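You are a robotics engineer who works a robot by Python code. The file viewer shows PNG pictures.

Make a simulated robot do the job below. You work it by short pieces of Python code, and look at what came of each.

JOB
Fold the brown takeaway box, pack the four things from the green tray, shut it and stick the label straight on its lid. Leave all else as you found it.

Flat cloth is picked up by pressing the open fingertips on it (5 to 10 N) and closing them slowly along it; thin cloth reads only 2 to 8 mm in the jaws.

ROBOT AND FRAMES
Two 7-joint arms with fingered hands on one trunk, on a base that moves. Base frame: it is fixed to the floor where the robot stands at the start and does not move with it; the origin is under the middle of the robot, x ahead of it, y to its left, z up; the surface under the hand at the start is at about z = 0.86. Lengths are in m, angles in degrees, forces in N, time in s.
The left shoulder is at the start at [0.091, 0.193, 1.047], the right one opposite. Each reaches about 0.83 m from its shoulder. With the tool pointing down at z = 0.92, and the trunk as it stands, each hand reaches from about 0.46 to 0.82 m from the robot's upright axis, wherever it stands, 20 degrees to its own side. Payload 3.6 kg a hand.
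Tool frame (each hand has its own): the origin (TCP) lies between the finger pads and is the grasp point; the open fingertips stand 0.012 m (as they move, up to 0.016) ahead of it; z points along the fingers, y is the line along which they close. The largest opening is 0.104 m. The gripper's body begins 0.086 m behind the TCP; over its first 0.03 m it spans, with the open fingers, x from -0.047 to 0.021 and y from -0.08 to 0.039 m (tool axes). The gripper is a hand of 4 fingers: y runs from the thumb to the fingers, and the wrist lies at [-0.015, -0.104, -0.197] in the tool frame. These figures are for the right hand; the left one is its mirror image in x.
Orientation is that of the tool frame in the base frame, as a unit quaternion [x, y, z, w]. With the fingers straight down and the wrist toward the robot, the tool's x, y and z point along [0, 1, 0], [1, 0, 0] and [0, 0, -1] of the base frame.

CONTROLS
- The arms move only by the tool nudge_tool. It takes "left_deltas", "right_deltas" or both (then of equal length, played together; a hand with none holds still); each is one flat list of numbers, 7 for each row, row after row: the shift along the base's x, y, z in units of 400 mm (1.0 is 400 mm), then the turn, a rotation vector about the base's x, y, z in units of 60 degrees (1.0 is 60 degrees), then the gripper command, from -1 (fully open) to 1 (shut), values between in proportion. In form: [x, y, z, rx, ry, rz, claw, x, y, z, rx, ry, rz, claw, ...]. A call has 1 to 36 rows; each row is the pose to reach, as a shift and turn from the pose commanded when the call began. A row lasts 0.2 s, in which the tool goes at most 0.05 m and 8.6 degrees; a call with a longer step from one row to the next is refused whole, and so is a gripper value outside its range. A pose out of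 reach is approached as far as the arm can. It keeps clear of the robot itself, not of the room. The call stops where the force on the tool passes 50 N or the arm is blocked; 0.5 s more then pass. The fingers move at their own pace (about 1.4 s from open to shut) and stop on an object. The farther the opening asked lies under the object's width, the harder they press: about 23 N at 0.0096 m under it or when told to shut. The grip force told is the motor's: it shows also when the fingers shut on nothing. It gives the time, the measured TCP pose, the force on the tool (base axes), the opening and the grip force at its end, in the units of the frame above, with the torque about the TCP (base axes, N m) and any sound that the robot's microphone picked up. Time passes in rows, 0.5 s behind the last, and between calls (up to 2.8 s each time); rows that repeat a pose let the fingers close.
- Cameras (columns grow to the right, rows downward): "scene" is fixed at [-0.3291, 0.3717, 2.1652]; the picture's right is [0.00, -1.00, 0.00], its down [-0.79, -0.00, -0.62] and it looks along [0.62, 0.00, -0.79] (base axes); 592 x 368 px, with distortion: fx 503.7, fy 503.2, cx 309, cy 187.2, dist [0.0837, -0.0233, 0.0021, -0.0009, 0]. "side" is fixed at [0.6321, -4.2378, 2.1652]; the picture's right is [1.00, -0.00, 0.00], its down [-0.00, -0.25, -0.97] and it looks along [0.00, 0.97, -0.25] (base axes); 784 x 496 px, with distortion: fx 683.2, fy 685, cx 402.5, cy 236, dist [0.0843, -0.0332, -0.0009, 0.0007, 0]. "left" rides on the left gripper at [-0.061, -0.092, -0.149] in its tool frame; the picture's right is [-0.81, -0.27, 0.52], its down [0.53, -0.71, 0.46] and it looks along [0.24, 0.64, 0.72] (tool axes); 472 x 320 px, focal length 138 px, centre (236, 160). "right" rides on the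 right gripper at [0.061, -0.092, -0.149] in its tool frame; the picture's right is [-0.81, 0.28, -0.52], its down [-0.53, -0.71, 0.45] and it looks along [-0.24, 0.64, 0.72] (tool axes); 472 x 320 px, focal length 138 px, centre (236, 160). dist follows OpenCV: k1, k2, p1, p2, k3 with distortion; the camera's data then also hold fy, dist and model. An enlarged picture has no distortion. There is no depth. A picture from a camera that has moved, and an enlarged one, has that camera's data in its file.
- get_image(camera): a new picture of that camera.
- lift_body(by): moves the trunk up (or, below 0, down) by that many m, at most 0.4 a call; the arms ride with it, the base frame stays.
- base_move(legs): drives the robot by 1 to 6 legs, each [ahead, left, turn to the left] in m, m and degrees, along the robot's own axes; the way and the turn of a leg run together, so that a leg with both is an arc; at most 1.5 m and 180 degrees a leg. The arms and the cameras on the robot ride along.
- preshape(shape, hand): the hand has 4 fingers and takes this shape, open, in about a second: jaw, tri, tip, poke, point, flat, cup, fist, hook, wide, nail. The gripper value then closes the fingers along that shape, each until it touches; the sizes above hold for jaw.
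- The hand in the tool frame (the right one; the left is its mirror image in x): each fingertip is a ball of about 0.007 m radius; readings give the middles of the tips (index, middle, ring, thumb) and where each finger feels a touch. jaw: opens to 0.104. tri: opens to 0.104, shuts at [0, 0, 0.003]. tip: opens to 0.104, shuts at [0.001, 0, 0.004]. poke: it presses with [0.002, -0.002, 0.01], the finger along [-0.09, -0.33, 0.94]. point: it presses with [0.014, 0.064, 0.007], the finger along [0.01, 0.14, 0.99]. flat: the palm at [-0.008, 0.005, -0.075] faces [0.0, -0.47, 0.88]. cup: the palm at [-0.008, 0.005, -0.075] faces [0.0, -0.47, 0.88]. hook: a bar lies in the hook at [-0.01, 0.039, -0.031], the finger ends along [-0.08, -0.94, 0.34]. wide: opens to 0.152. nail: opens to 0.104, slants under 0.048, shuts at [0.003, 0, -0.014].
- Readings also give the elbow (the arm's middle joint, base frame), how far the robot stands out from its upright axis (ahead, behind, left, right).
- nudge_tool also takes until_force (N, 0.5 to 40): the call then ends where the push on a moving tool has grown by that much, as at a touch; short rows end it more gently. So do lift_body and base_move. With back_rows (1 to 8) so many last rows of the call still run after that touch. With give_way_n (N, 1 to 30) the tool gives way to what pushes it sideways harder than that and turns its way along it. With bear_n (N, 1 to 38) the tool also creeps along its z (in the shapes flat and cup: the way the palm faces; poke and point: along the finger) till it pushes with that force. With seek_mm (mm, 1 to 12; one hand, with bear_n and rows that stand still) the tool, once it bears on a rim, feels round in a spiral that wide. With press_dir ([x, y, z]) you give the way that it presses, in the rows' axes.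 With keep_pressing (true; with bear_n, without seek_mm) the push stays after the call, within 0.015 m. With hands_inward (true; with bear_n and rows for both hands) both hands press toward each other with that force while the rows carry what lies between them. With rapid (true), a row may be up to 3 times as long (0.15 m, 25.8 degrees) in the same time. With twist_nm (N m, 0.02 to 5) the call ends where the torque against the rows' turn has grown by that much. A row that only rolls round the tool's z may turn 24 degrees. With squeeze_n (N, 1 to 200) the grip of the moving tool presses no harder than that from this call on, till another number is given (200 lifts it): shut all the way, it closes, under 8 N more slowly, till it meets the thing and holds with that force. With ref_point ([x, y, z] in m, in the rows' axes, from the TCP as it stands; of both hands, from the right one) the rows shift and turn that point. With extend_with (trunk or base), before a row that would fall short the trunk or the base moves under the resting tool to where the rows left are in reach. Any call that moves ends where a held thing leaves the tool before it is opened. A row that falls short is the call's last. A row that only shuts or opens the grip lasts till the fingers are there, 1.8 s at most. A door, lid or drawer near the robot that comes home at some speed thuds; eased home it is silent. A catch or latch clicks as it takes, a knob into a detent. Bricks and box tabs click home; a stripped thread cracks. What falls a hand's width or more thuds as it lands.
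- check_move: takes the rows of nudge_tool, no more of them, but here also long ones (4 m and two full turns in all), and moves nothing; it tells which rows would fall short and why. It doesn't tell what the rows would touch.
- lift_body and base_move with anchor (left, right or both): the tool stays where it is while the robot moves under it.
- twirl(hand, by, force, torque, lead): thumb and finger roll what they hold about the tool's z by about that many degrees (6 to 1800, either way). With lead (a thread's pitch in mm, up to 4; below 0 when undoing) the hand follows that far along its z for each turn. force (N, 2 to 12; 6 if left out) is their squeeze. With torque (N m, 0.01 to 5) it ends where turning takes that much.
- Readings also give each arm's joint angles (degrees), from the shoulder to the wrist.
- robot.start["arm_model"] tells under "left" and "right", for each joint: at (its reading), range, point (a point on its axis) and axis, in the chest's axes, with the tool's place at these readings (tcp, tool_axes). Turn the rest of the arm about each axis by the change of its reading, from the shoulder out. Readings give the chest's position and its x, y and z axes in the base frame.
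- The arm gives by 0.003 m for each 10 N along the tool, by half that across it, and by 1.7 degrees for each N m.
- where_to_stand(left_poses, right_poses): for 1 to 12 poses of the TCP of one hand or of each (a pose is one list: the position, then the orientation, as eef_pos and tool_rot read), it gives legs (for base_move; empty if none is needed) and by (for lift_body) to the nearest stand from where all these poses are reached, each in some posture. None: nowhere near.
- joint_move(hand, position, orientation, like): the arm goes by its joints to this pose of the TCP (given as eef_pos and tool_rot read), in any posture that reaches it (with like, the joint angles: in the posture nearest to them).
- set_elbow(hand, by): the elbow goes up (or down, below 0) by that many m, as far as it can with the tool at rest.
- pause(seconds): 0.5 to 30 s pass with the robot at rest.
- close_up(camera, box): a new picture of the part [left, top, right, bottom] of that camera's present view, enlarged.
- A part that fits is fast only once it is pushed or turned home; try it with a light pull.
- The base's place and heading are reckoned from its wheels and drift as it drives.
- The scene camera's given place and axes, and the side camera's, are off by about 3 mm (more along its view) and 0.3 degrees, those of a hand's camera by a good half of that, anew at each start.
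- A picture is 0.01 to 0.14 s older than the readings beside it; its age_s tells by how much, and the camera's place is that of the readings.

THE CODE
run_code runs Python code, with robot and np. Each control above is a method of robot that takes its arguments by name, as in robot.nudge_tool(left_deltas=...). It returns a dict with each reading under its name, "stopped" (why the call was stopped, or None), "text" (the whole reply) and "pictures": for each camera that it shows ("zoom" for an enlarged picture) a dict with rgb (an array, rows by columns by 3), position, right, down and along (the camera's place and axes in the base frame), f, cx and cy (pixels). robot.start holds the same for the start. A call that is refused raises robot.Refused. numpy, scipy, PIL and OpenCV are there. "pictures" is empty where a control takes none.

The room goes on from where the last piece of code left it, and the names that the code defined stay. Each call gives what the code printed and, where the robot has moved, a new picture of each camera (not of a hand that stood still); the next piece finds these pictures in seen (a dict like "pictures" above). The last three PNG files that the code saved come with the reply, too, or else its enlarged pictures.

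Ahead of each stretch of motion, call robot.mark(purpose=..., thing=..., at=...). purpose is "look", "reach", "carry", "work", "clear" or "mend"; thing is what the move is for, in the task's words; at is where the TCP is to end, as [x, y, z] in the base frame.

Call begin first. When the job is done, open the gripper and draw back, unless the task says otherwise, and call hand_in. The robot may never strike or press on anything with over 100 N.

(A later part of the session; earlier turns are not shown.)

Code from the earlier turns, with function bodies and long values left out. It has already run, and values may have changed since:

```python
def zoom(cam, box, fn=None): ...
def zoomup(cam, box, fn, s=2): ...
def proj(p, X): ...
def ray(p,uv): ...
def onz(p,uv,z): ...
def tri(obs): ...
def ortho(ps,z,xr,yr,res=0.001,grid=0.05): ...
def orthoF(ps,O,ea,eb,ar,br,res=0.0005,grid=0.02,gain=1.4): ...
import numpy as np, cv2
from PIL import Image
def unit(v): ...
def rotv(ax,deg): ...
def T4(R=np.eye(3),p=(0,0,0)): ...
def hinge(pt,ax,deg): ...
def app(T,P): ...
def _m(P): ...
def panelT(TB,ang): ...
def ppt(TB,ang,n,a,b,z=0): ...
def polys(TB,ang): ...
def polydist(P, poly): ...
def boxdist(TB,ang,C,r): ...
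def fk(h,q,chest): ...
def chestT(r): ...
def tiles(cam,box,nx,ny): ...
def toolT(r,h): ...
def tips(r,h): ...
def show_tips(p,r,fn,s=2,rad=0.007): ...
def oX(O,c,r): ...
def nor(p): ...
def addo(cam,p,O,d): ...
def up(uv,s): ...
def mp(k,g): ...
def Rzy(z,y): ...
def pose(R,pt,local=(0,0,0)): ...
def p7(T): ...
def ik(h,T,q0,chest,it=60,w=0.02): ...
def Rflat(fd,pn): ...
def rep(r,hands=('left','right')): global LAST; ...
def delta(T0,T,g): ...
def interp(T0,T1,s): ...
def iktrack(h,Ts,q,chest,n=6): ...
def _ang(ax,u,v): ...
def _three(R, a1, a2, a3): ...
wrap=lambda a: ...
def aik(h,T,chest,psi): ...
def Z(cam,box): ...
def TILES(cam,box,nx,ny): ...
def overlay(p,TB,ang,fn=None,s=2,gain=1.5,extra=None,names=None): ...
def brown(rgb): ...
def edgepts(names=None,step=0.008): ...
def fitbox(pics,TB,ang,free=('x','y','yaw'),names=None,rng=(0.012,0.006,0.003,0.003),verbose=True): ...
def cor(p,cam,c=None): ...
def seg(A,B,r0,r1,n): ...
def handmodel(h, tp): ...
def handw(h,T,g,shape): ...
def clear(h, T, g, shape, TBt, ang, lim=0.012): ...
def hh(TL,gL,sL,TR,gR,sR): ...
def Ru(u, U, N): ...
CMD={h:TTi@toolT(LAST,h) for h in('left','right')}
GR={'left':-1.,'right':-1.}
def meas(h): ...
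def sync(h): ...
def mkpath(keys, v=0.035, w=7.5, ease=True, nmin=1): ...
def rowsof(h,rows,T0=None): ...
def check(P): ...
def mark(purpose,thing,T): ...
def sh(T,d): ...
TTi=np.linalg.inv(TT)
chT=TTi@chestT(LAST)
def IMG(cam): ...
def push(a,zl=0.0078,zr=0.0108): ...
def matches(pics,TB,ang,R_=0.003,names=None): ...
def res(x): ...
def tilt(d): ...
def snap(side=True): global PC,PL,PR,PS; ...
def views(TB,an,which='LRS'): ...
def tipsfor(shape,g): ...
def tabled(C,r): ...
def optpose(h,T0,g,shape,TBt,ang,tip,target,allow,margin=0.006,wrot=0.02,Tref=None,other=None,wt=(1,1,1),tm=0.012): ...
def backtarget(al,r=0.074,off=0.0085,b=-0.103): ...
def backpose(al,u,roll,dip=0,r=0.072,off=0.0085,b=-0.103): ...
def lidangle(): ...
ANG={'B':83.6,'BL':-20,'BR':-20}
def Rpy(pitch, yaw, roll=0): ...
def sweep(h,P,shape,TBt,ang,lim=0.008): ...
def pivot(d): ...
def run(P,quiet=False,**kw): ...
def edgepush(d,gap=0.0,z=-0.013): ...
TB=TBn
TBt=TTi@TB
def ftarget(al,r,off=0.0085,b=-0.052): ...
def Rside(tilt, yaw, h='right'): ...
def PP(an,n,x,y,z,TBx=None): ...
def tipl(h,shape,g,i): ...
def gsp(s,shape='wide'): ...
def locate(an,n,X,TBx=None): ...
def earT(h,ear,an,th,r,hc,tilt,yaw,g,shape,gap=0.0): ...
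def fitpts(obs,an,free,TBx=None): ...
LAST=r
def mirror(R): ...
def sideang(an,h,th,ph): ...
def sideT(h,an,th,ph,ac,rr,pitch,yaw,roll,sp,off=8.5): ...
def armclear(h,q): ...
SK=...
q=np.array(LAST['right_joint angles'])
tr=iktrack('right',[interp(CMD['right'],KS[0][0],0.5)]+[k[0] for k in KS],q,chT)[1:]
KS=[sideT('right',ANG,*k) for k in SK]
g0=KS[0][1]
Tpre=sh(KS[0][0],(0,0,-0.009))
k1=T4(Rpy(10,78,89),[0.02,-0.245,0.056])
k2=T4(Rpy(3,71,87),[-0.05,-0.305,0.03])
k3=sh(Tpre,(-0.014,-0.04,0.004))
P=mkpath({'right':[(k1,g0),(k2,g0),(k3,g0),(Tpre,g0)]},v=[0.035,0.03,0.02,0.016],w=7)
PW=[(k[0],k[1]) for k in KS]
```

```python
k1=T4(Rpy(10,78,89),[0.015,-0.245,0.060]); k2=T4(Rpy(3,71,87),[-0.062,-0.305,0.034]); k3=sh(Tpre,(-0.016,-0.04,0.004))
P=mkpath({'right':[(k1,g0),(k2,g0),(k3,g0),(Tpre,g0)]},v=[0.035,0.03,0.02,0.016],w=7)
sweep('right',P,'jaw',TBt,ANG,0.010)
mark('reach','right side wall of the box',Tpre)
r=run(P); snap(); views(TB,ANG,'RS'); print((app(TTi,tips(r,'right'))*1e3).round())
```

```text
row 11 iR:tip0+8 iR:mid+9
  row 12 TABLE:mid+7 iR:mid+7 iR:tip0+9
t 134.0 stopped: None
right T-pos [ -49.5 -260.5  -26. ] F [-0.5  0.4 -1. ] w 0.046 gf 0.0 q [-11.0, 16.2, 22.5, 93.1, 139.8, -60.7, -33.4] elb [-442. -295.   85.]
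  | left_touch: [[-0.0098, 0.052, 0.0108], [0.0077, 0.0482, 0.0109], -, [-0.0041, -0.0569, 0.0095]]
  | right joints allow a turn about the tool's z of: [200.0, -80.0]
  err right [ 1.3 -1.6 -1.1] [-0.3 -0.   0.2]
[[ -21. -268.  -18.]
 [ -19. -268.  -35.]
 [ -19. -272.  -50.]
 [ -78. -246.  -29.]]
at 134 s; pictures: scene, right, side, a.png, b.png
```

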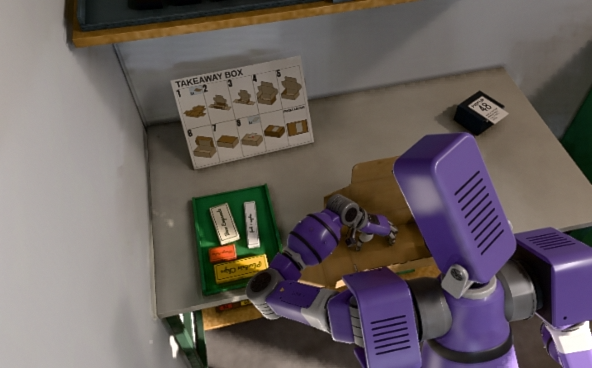

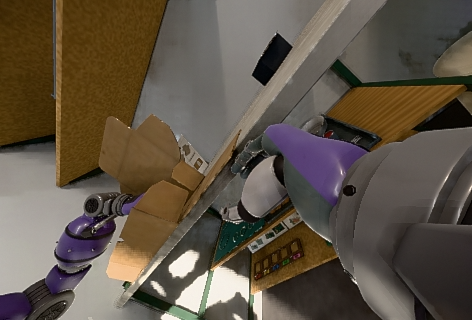

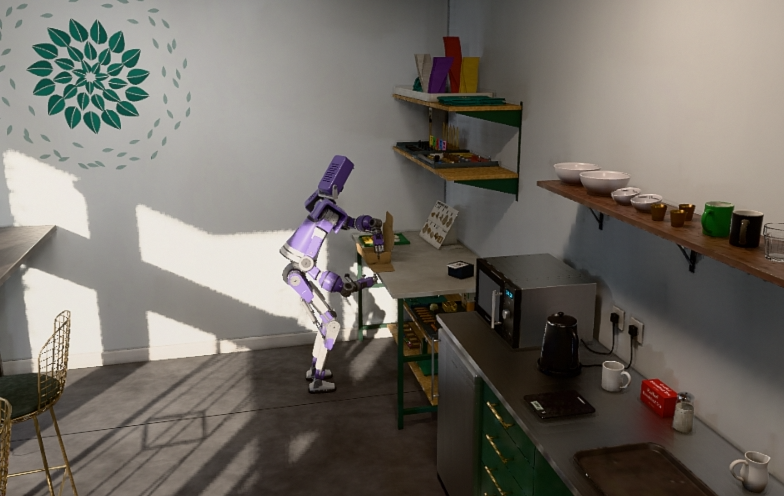

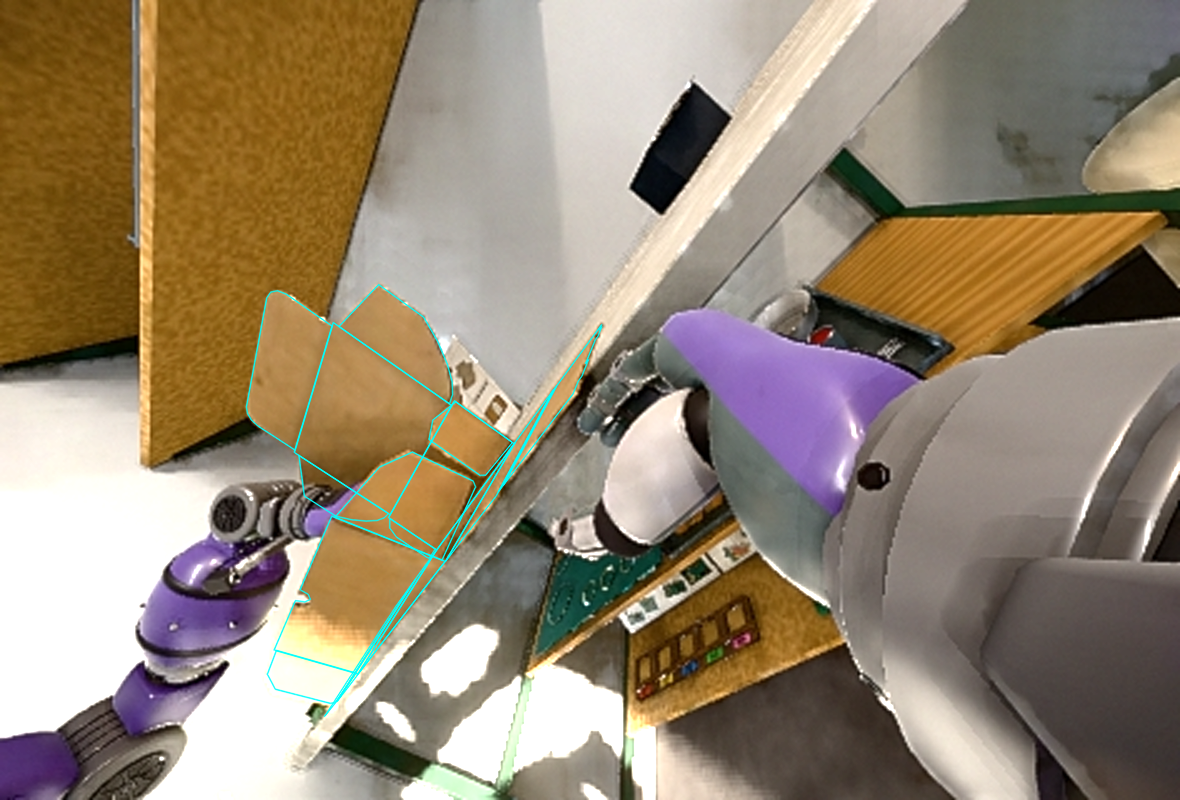

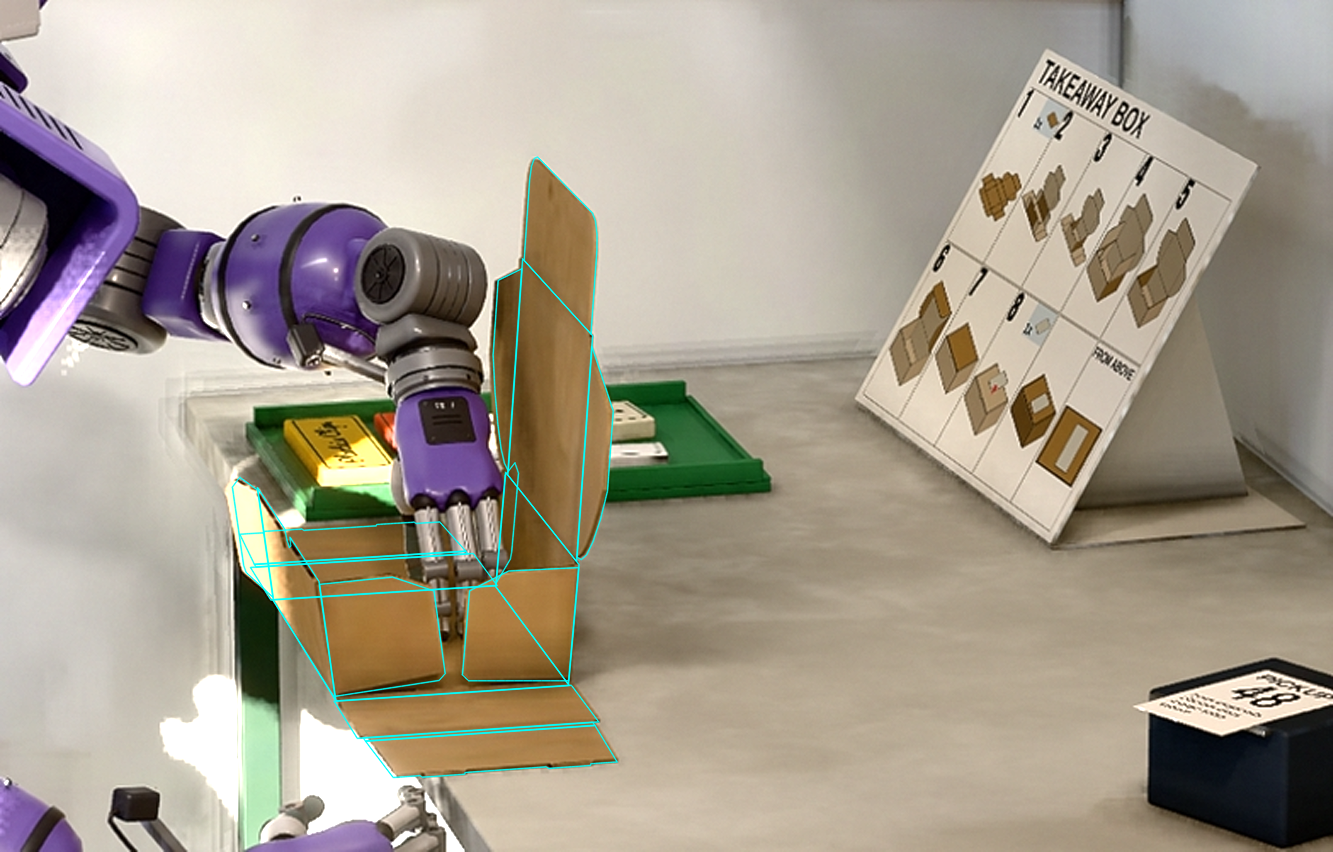

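```python
P=mkpath({'right':PW[:6]},v=0.02,w=7)
mark('work','raise the right side wall',PW[5][0])
r=run(P); snap(); A=KS[5][2]; views(TB,A,'LRS'); print((app(TTi,tips(r,'right'))*1e3).round())
```

```text
t 137.7 stopped: None
right T-pos [  -4.7 -149.9  120.7] F [-0.4 -0.8  1.1] w 0.0557 gf 0.1 q [15.5, 35.2, 12.5, 117.0, 121.7, -75.7, -62.6] elb [-301. -379.   90.]
  | left_touch: [[-0.0096, 0.0519, 0.0102], [0.0078, 0.0483, 0.0111], -, [-0.0039, -0.0565, 0.0104]]
  | right_touch: [[0.0103, 0.0398, 0.0125], -, -, -]
  | right joints allow a turn about the tool's z of: [70.0, -150.0]
  err right [ 1.3  0.6 -2.2] [-0.4  0.   0.2]
[[  -3. -124.  148.]
 [  14. -129.  144.]
 [  29. -134.  144.]
 [ -13. -169.   92.]]
at 138 s; pictures: scene, right, side, a.png, b.png, c.png
```

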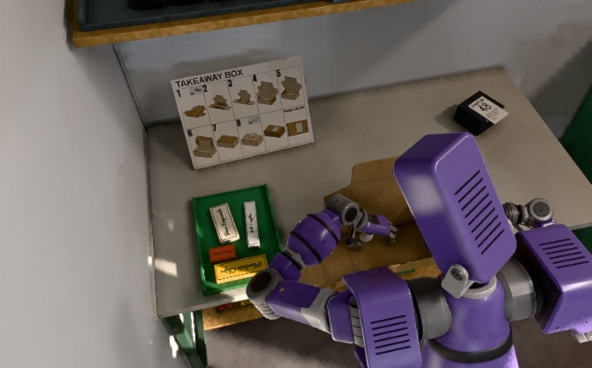

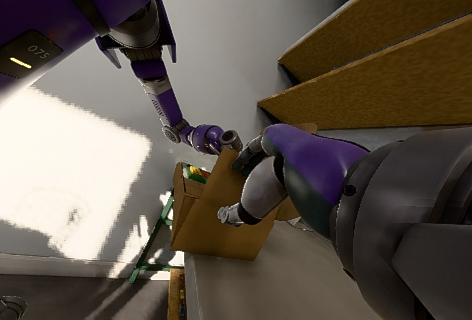

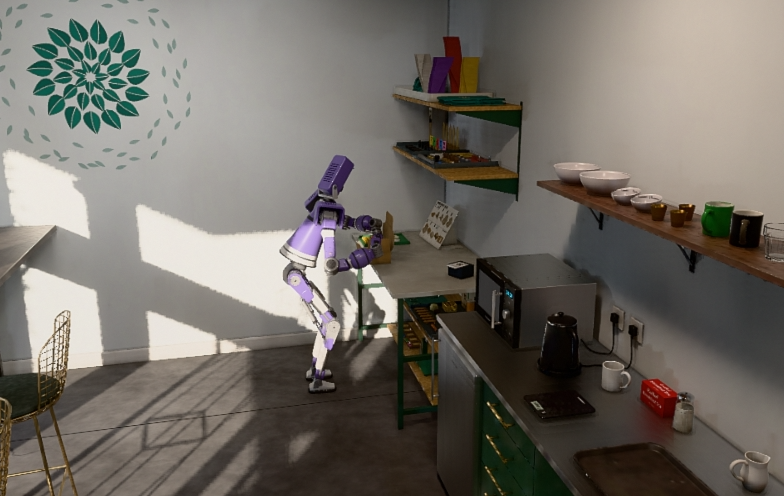

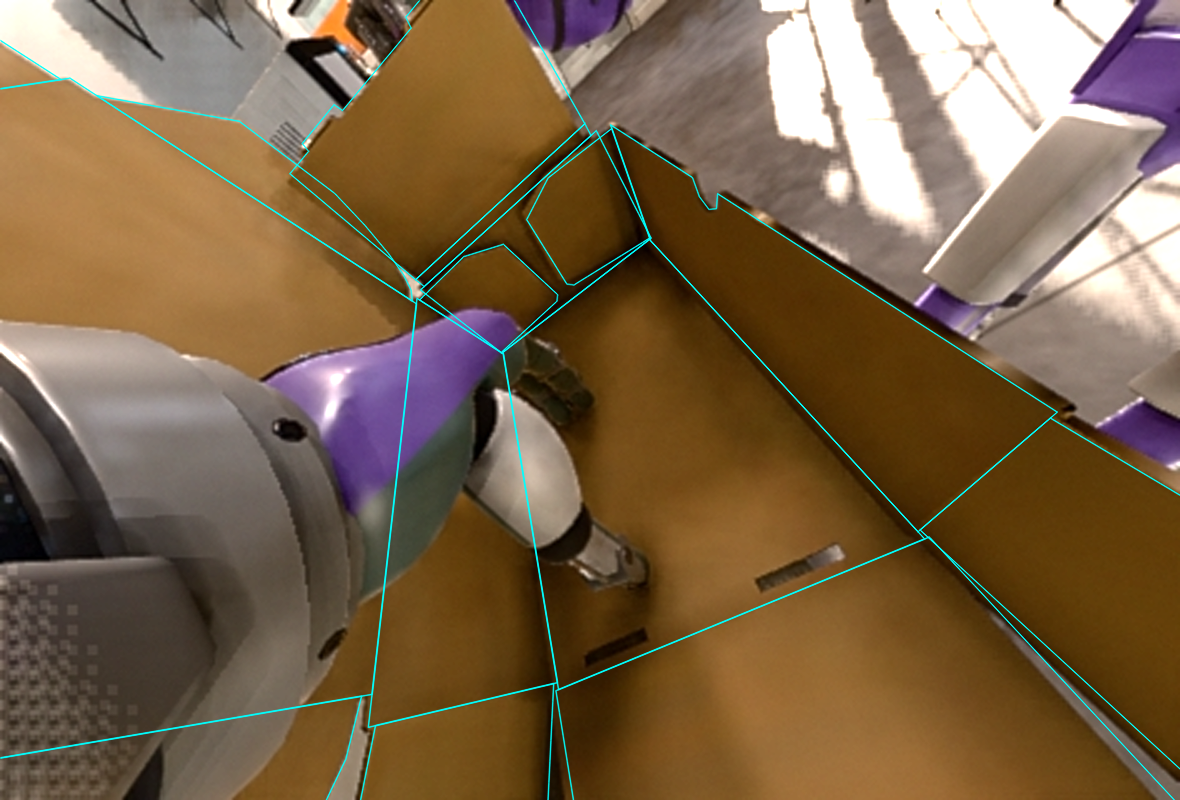

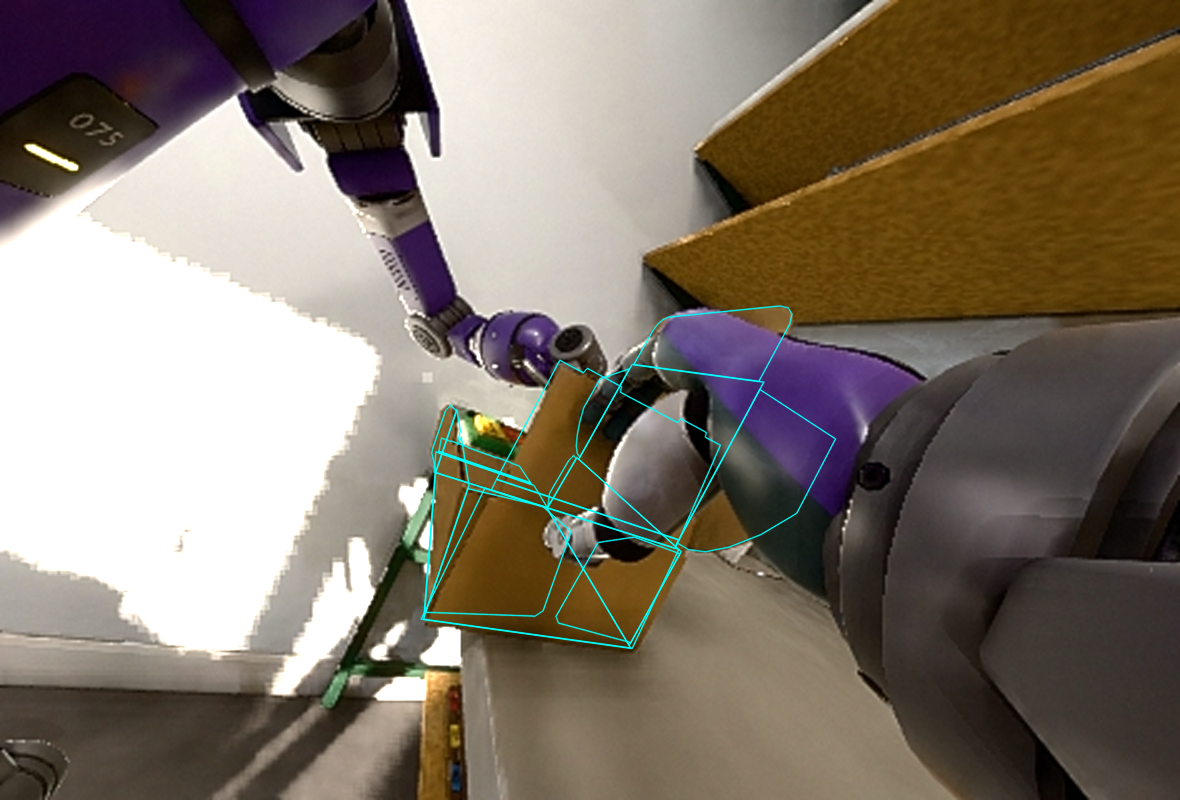

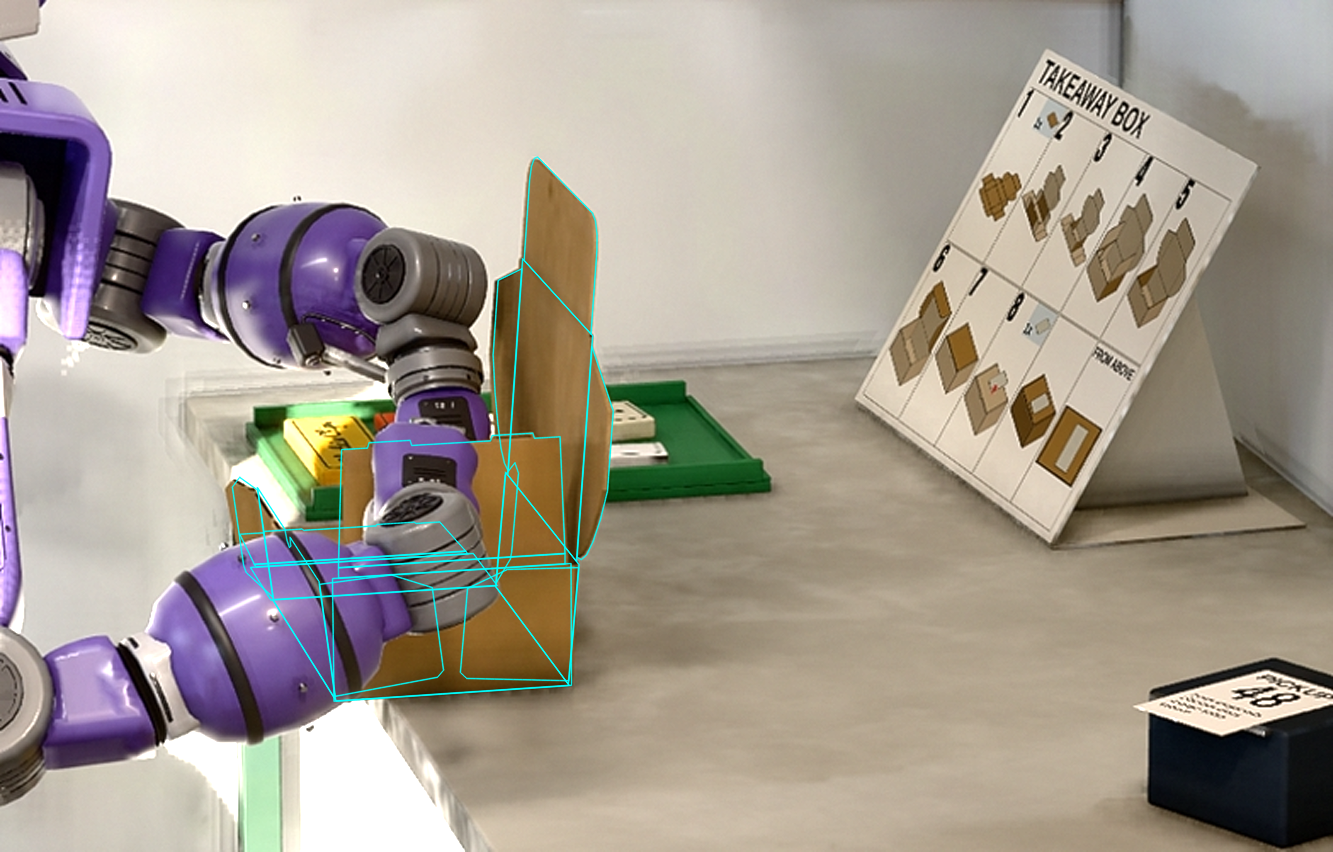

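```python
P=mkpath({'right':PW[6:9]},v=0.012,w=5)
mark('work','roll the right inner wall over the ears',PW[8][0])
r=run(P); snap(); A=KS[8][2]; ZL=Z('left',[140,30,300,160])
overlay(ZL,TB,A,'a.png',s=2,gain=2.2); overlay(PR,TB,A,'b.png',s=2.5); overlay(PS,TB,A,'c.png',s=1.7)
print((app(TTi,tips(r,'right'))*1e3).round())
```

```text
t 140.0 stopped: None
right T-pos [  4.2 -95.9  88. ] F [-0.1  0.   3.8] w 0.0615 gf 0.0 q [39.8, 42.5, -15.0, 125.0, 94.1, -79.6, -45.5] elb [-202. -399.  119.]
  | left_touch: [[-0.0104, 0.0521, 0.0115], [0.0085, 0.0479, 0.0108], -, [-0.0031, -0.0573, 0.0101]]
  | right_touch: [-, [-0.0092, 0.0384, 0.0117], -, -]
  | right joints allow a turn about the tool's z of: [50.0, -170.0]
  err right [1.8 0.5 0.9] [-0.2 -0.1  0. ]
[[  -1.  -60.   96.]
 [  15.  -59.   97.]
 [  31.  -60.  100.]
 [   4. -132.   73.]]
at 140 s; pictures: scene, right, side, a.png, b.png, c.png
```

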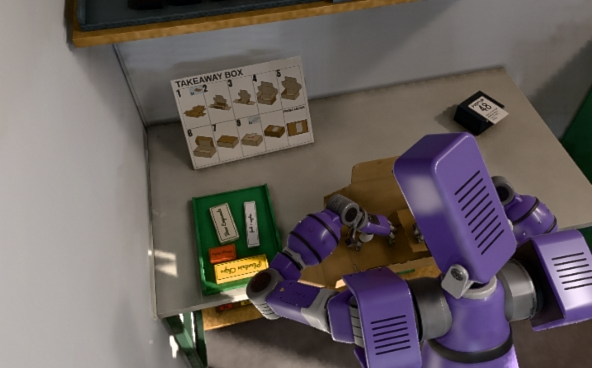

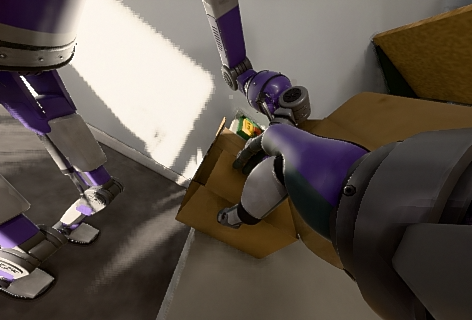

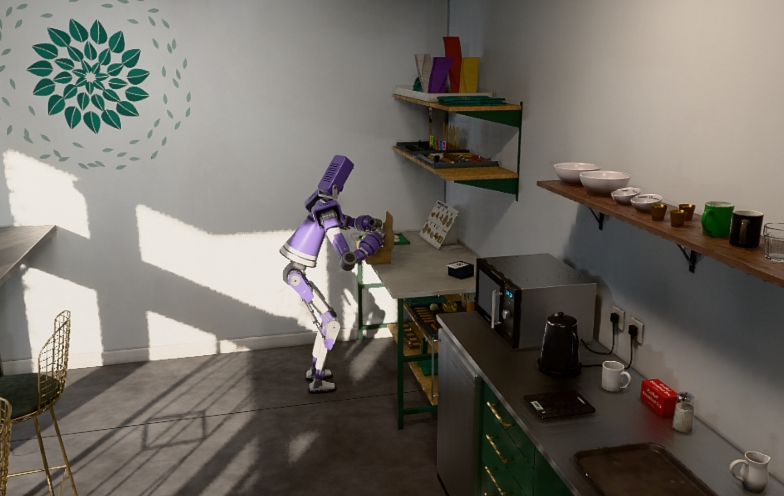

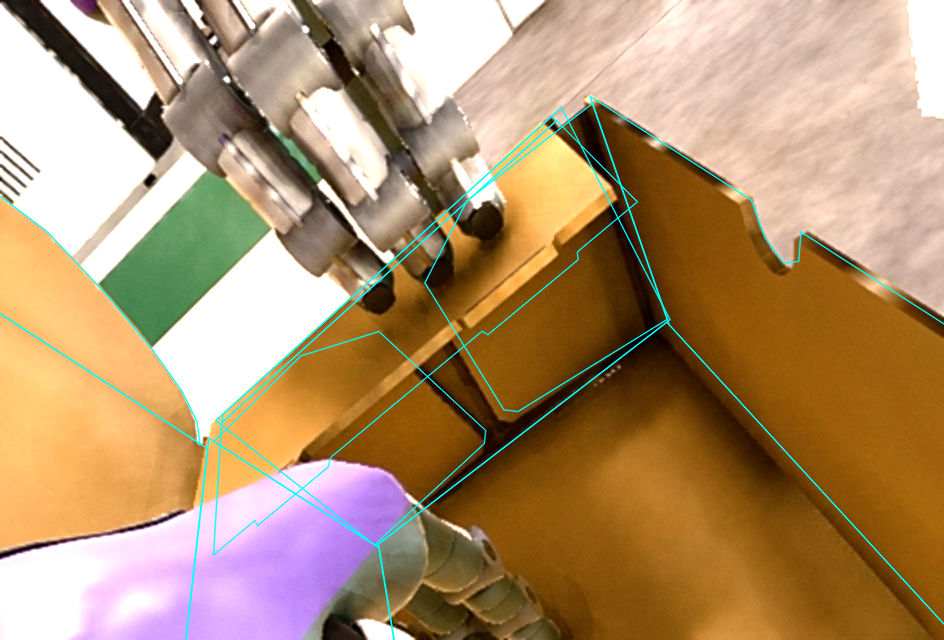

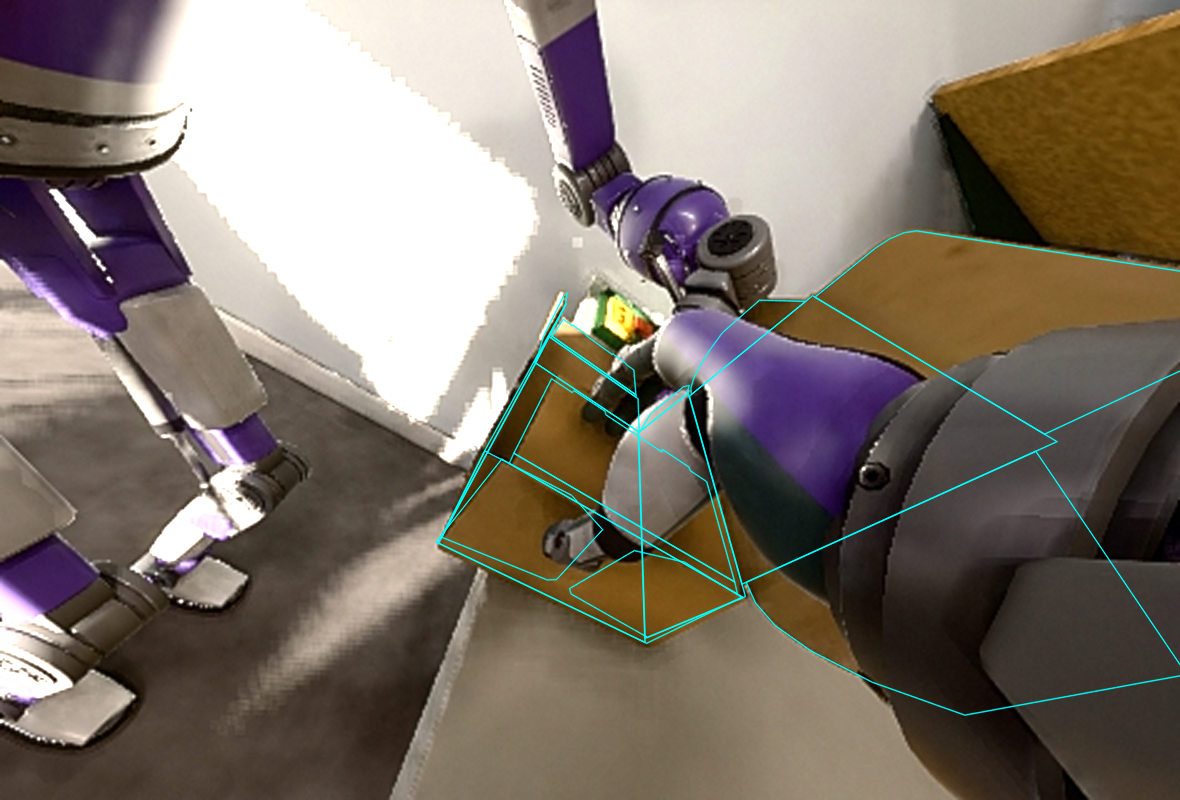

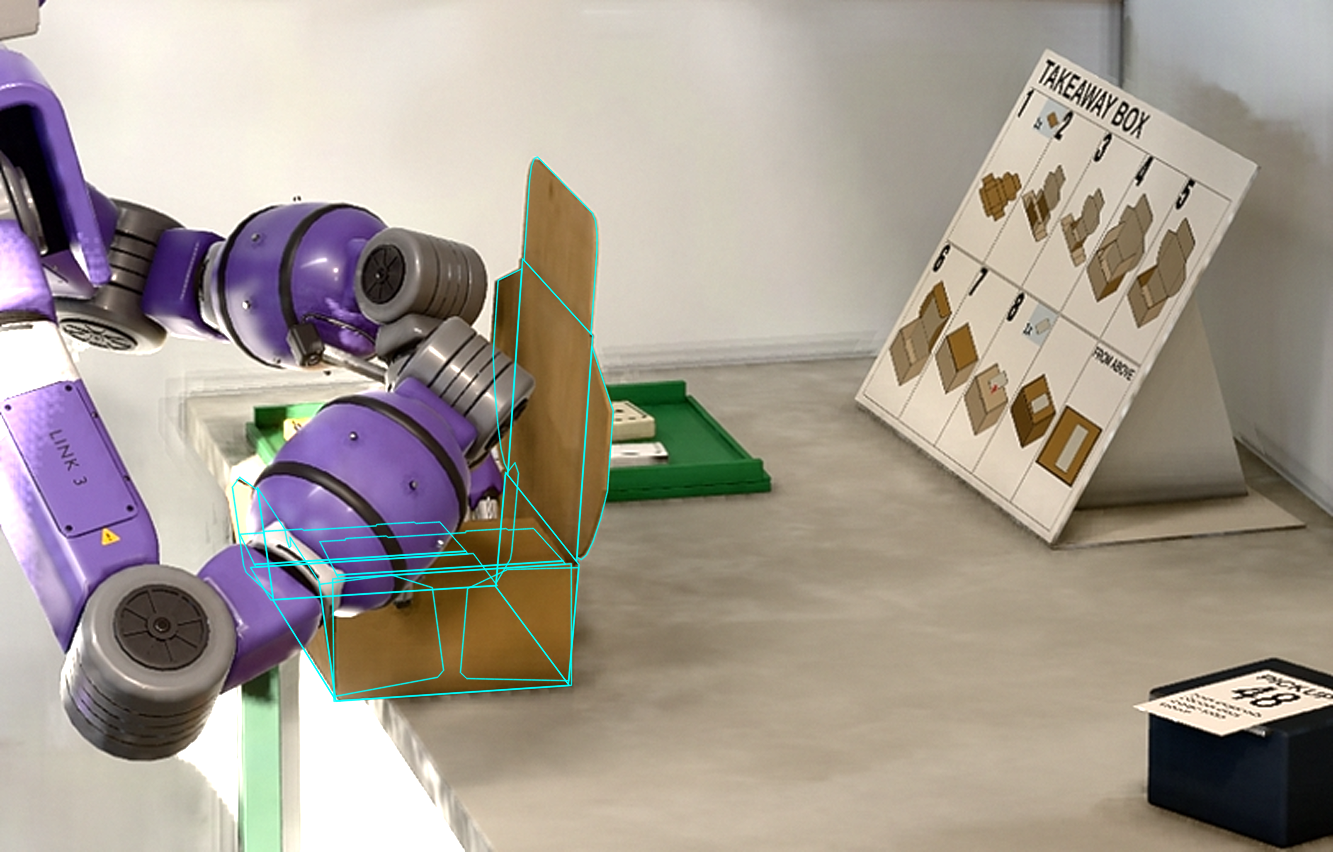

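```python
ZL2=Z('left',[215,40,265,90]); ZR2=Z('right',[170,140,250,230])
A=dict(KS[8][2]); A['sR']=60; A['iR']=24
A=fitpts([(ZL,'iR',(-71.5,-287.9,0),(613/2,200/2)),(ZL,'iR',(-26.8,-291.4,0),(466/2,322/2)),(ZL,'iR',(-53.6,-291.4,0),(552/2,250/2)),(ZL,'iR',(-74.5,-209.5,0),(549/2,126/2))],A,['oR','sR','iR'])
overlay(ZL2,TB,A,'a.png',s=2,gain=2.2,names=['oR','sR','iR']); overlay(ZR2,TB,A,'b.png',s=2,gain=2.2,names=['oR','sR','iR','F'])
Image.fromarray(np.clip(cv2.resize(ZL2['rgb'],None,fx=2,fy=2,interpolation=cv2.INTER_CUBIC)*2.5,0,255).astype(np.uint8)).save('c.png')
tp=app(TTi,tips(r,'right')); print(locate(A,'iR',tp[:3]).round(1),locate(A,'oR',tp[3]).round(1))
```

```text
{'oR': np.float64(73.7), 'sR': np.float64(140.1), 'iR': np.float64(-35.5)} [ 0.8 -2.7  7.9 -4.3  4.9 -2.  -0.4  0.3]
[[ -42.8 -282.3  -18.1]
 [ -26.3 -282.6  -18.5]
 [ -10.6 -282.1  -22.1]] [ -36.5 -193.8    3.6]
at 140 s; pictures: a.png, b.png, c.png
```

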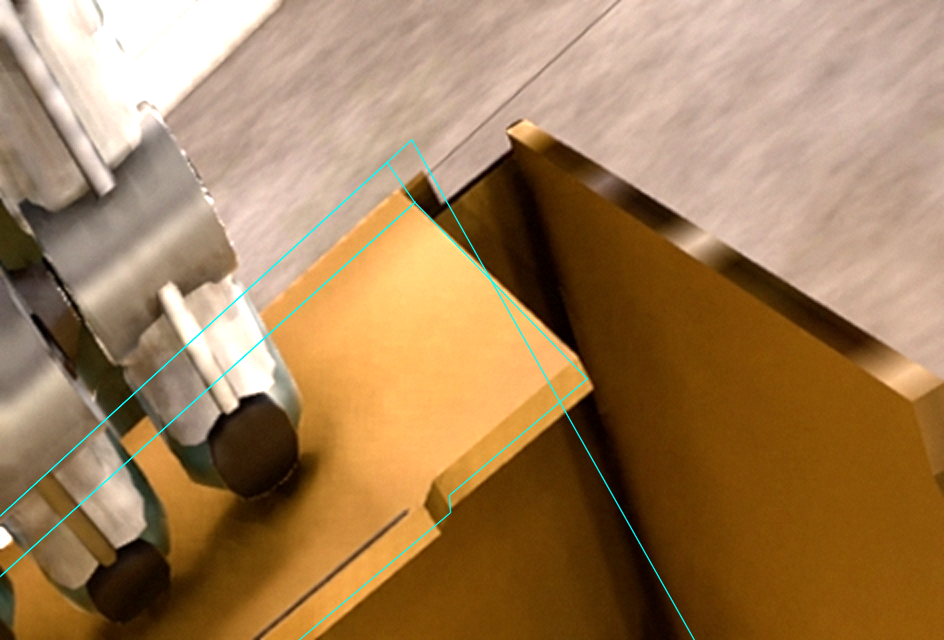

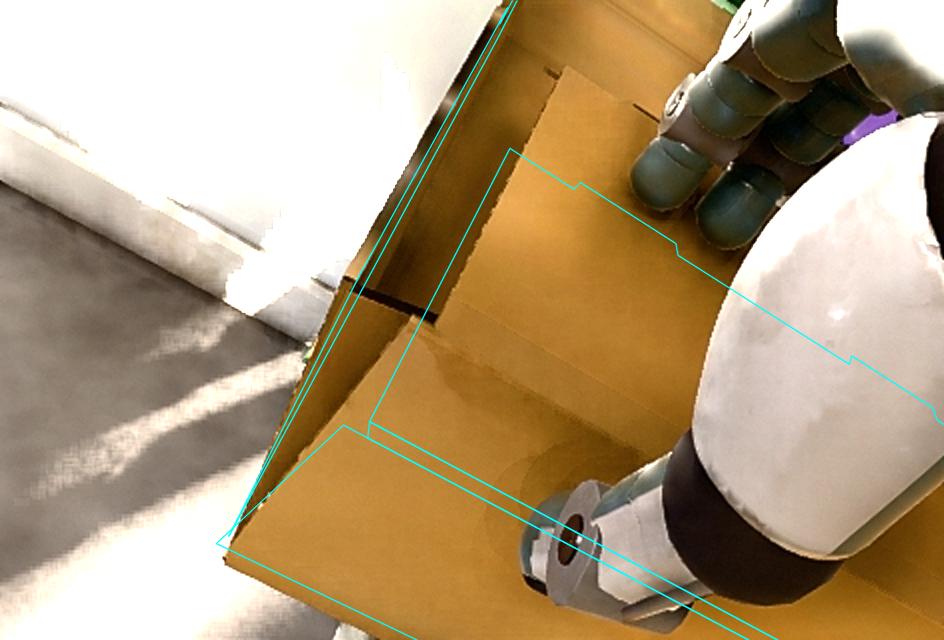

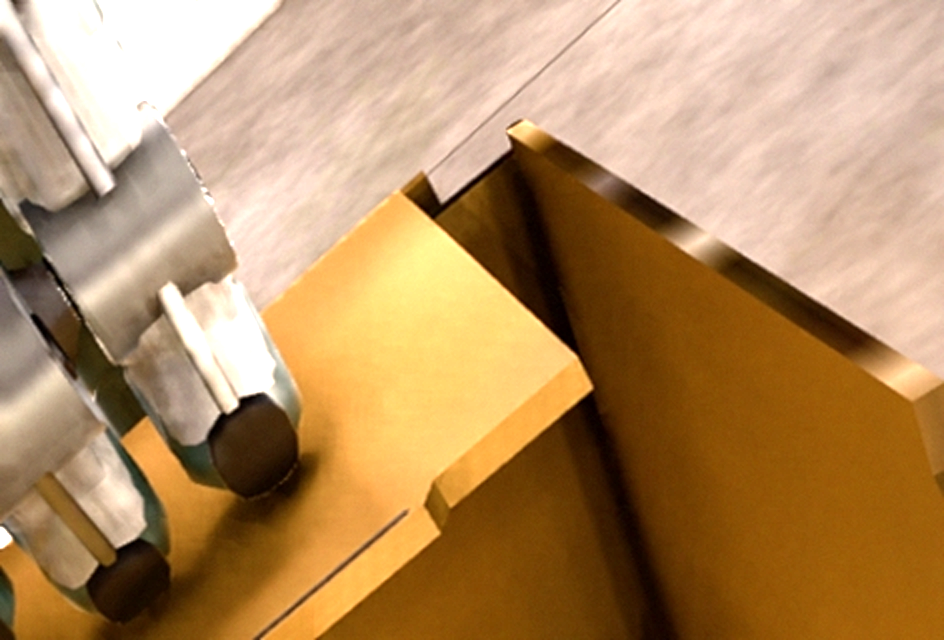

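```python
P=mkpath({'right':PW[9:]},v=0.006,w=3)
P['right']+=[(P['right'][-1][0],1.0)]
mark('work','press the right inner wall out against the ears',PW[-1][0])
r=run(P); snap(); A=KS[-1][2]; ZL=Z('left',[170,40,290,150])
overlay(ZL,TB,A,'a.png',s=2,gain=2.4,names=['iR','base']); overlay(PR,TB,A,'b.png',s=2.5)
print((app(TTi,tips(r,'right'))*1e3).round())
```

```text
t 142.5 stopped: stopped in row 10 (right hand): the held thing left the tool; the commanded pose is now the measured one
right T-pos [   4.7 -105.4   50.3] F [0.  2.6 4.2] w 0.0377 gf 5.4 q [47.5, 42.5, -27.1, 127.3, 78.5, -86.5, -36.5] elb [-174. -396.  129.]
  | left_touch: [-, [0.0075, 0.0488, 0.0126], -, [-0.0035, -0.0539, 0.0111]]
  | right_touch: [[0.0063, 0.0219, 0.0072], [-0.0105, 0.0228, 0.0059], [-0.0272, 0.0191, 0.0043], -]
  | right joints allow a turn about the tool's z of: [40.0, -180.0]
  | stopped in row 10 (right hand): the held thing left the tool; the commanded pose is now the measured one
  err right [2.7 5.2 6.5] [ 0.9 -0.8 -0. ]
[[  -1.  -78.   47.]
 [  16.  -77.   47.]
 [  32.  -81.   51.]
 [   4. -127.   46.]]
at 143 s; pictures: scene, right, side, a.png, b.png
```

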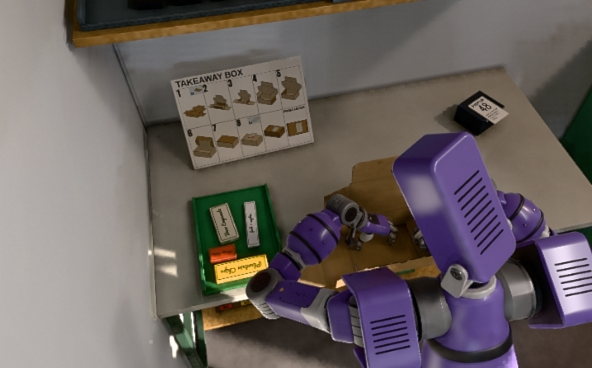

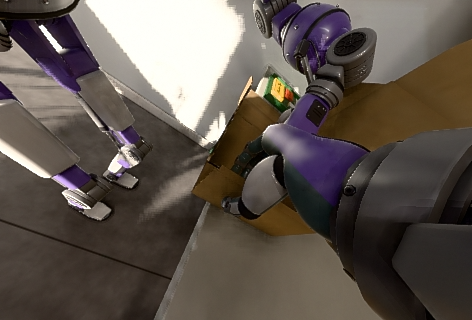

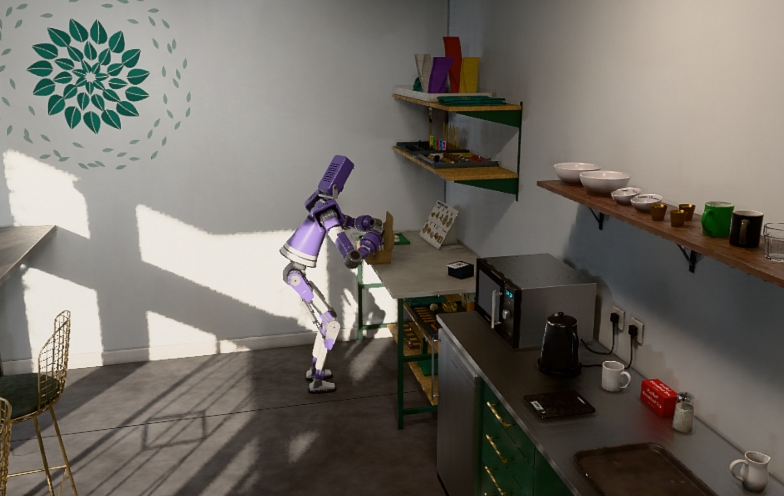

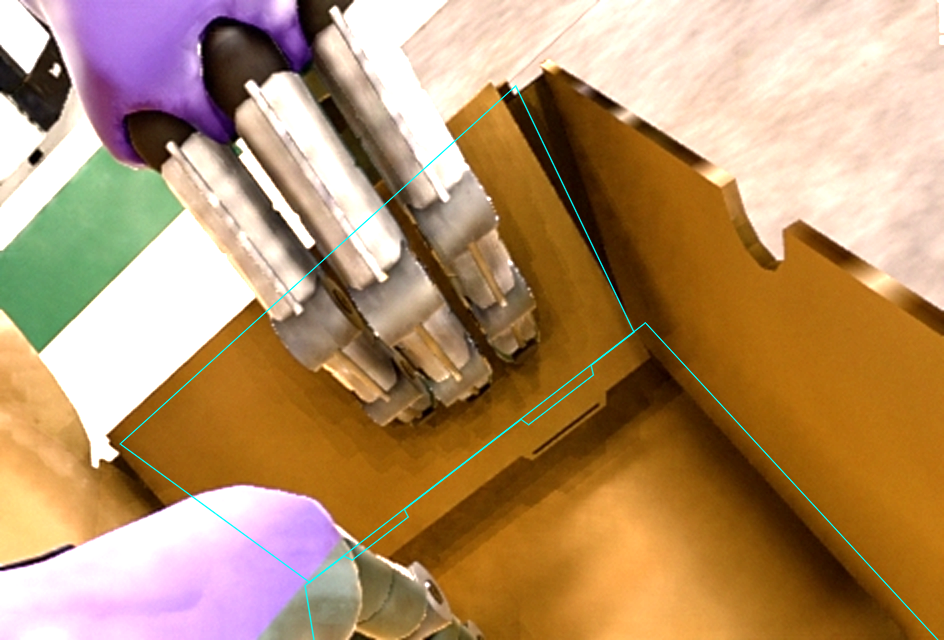

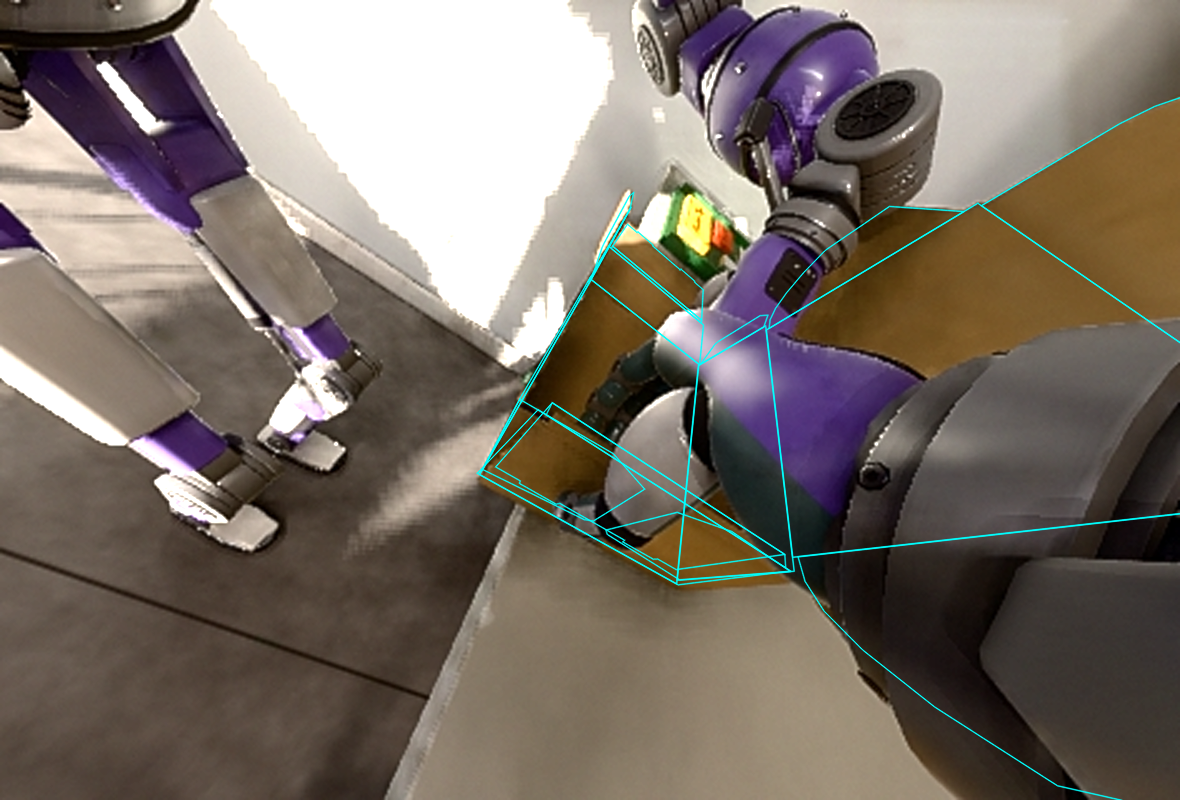

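```python
GR['right']=P['right'][9][1]; print(GR)
Tf=sh(PW[-1][0],(0.001,0,-0.001))
P=mkpath({'right':[(Tf,1.0)]},v=0.003,w=3,ease=False,nmin=4)
P['right']+=[(Tf,1.0)]*3
r=run(P); snap(); ZL=Z('left',[170,40,290,150])
overlay(ZL,TB,A,'a.png',s=2,gain=2.4,names=['iR','base']); overlay(PR,TB,A,'b.png',s=2.5)
print((app(TTi,tips(r,'right'))*1e3).round())
```

```text
{'left': -0.6, 'right': 1.0}
t 144.2 stopped: None
right T-pos [   4.6 -107.3   45.2] F [ 1.8  5.2 11.1] w 0.0336 gf 4.5 q [47.4, 42.7, -27.5, 126.5, 78.6, -86.8, -36.7] elb [-174. -396.  130.]
  | left_mean force: [-0.53, -0.39, 4.73]
  | left_touch: [-, [0.0069, 0.05, 0.0123], -, [-0.0033, -0.054, 0.0117]]
  | right_mean force: [0.2, 5.77, 10.63]
  | right_touch: [[0.0061, 0.0209, 0.0055], [-0.0118, 0.0213, 0.0063], [-0.0274, 0.0194, 0.0027], [0.0009, -0.0133, 0.002]]
  | right joints allow a turn about the tool's z of: [50.0, -180.0]
  err right [1.5 3.3 2.4] [ 0.5 -0.1 -0. ]
[[  -1.  -82.   41.]
 [  15.  -81.   42.]
 [  31.  -83.   45.]
 [   3. -127.   43.]]
at 144 s; pictures: scene, right, side, a.png, b.png
```

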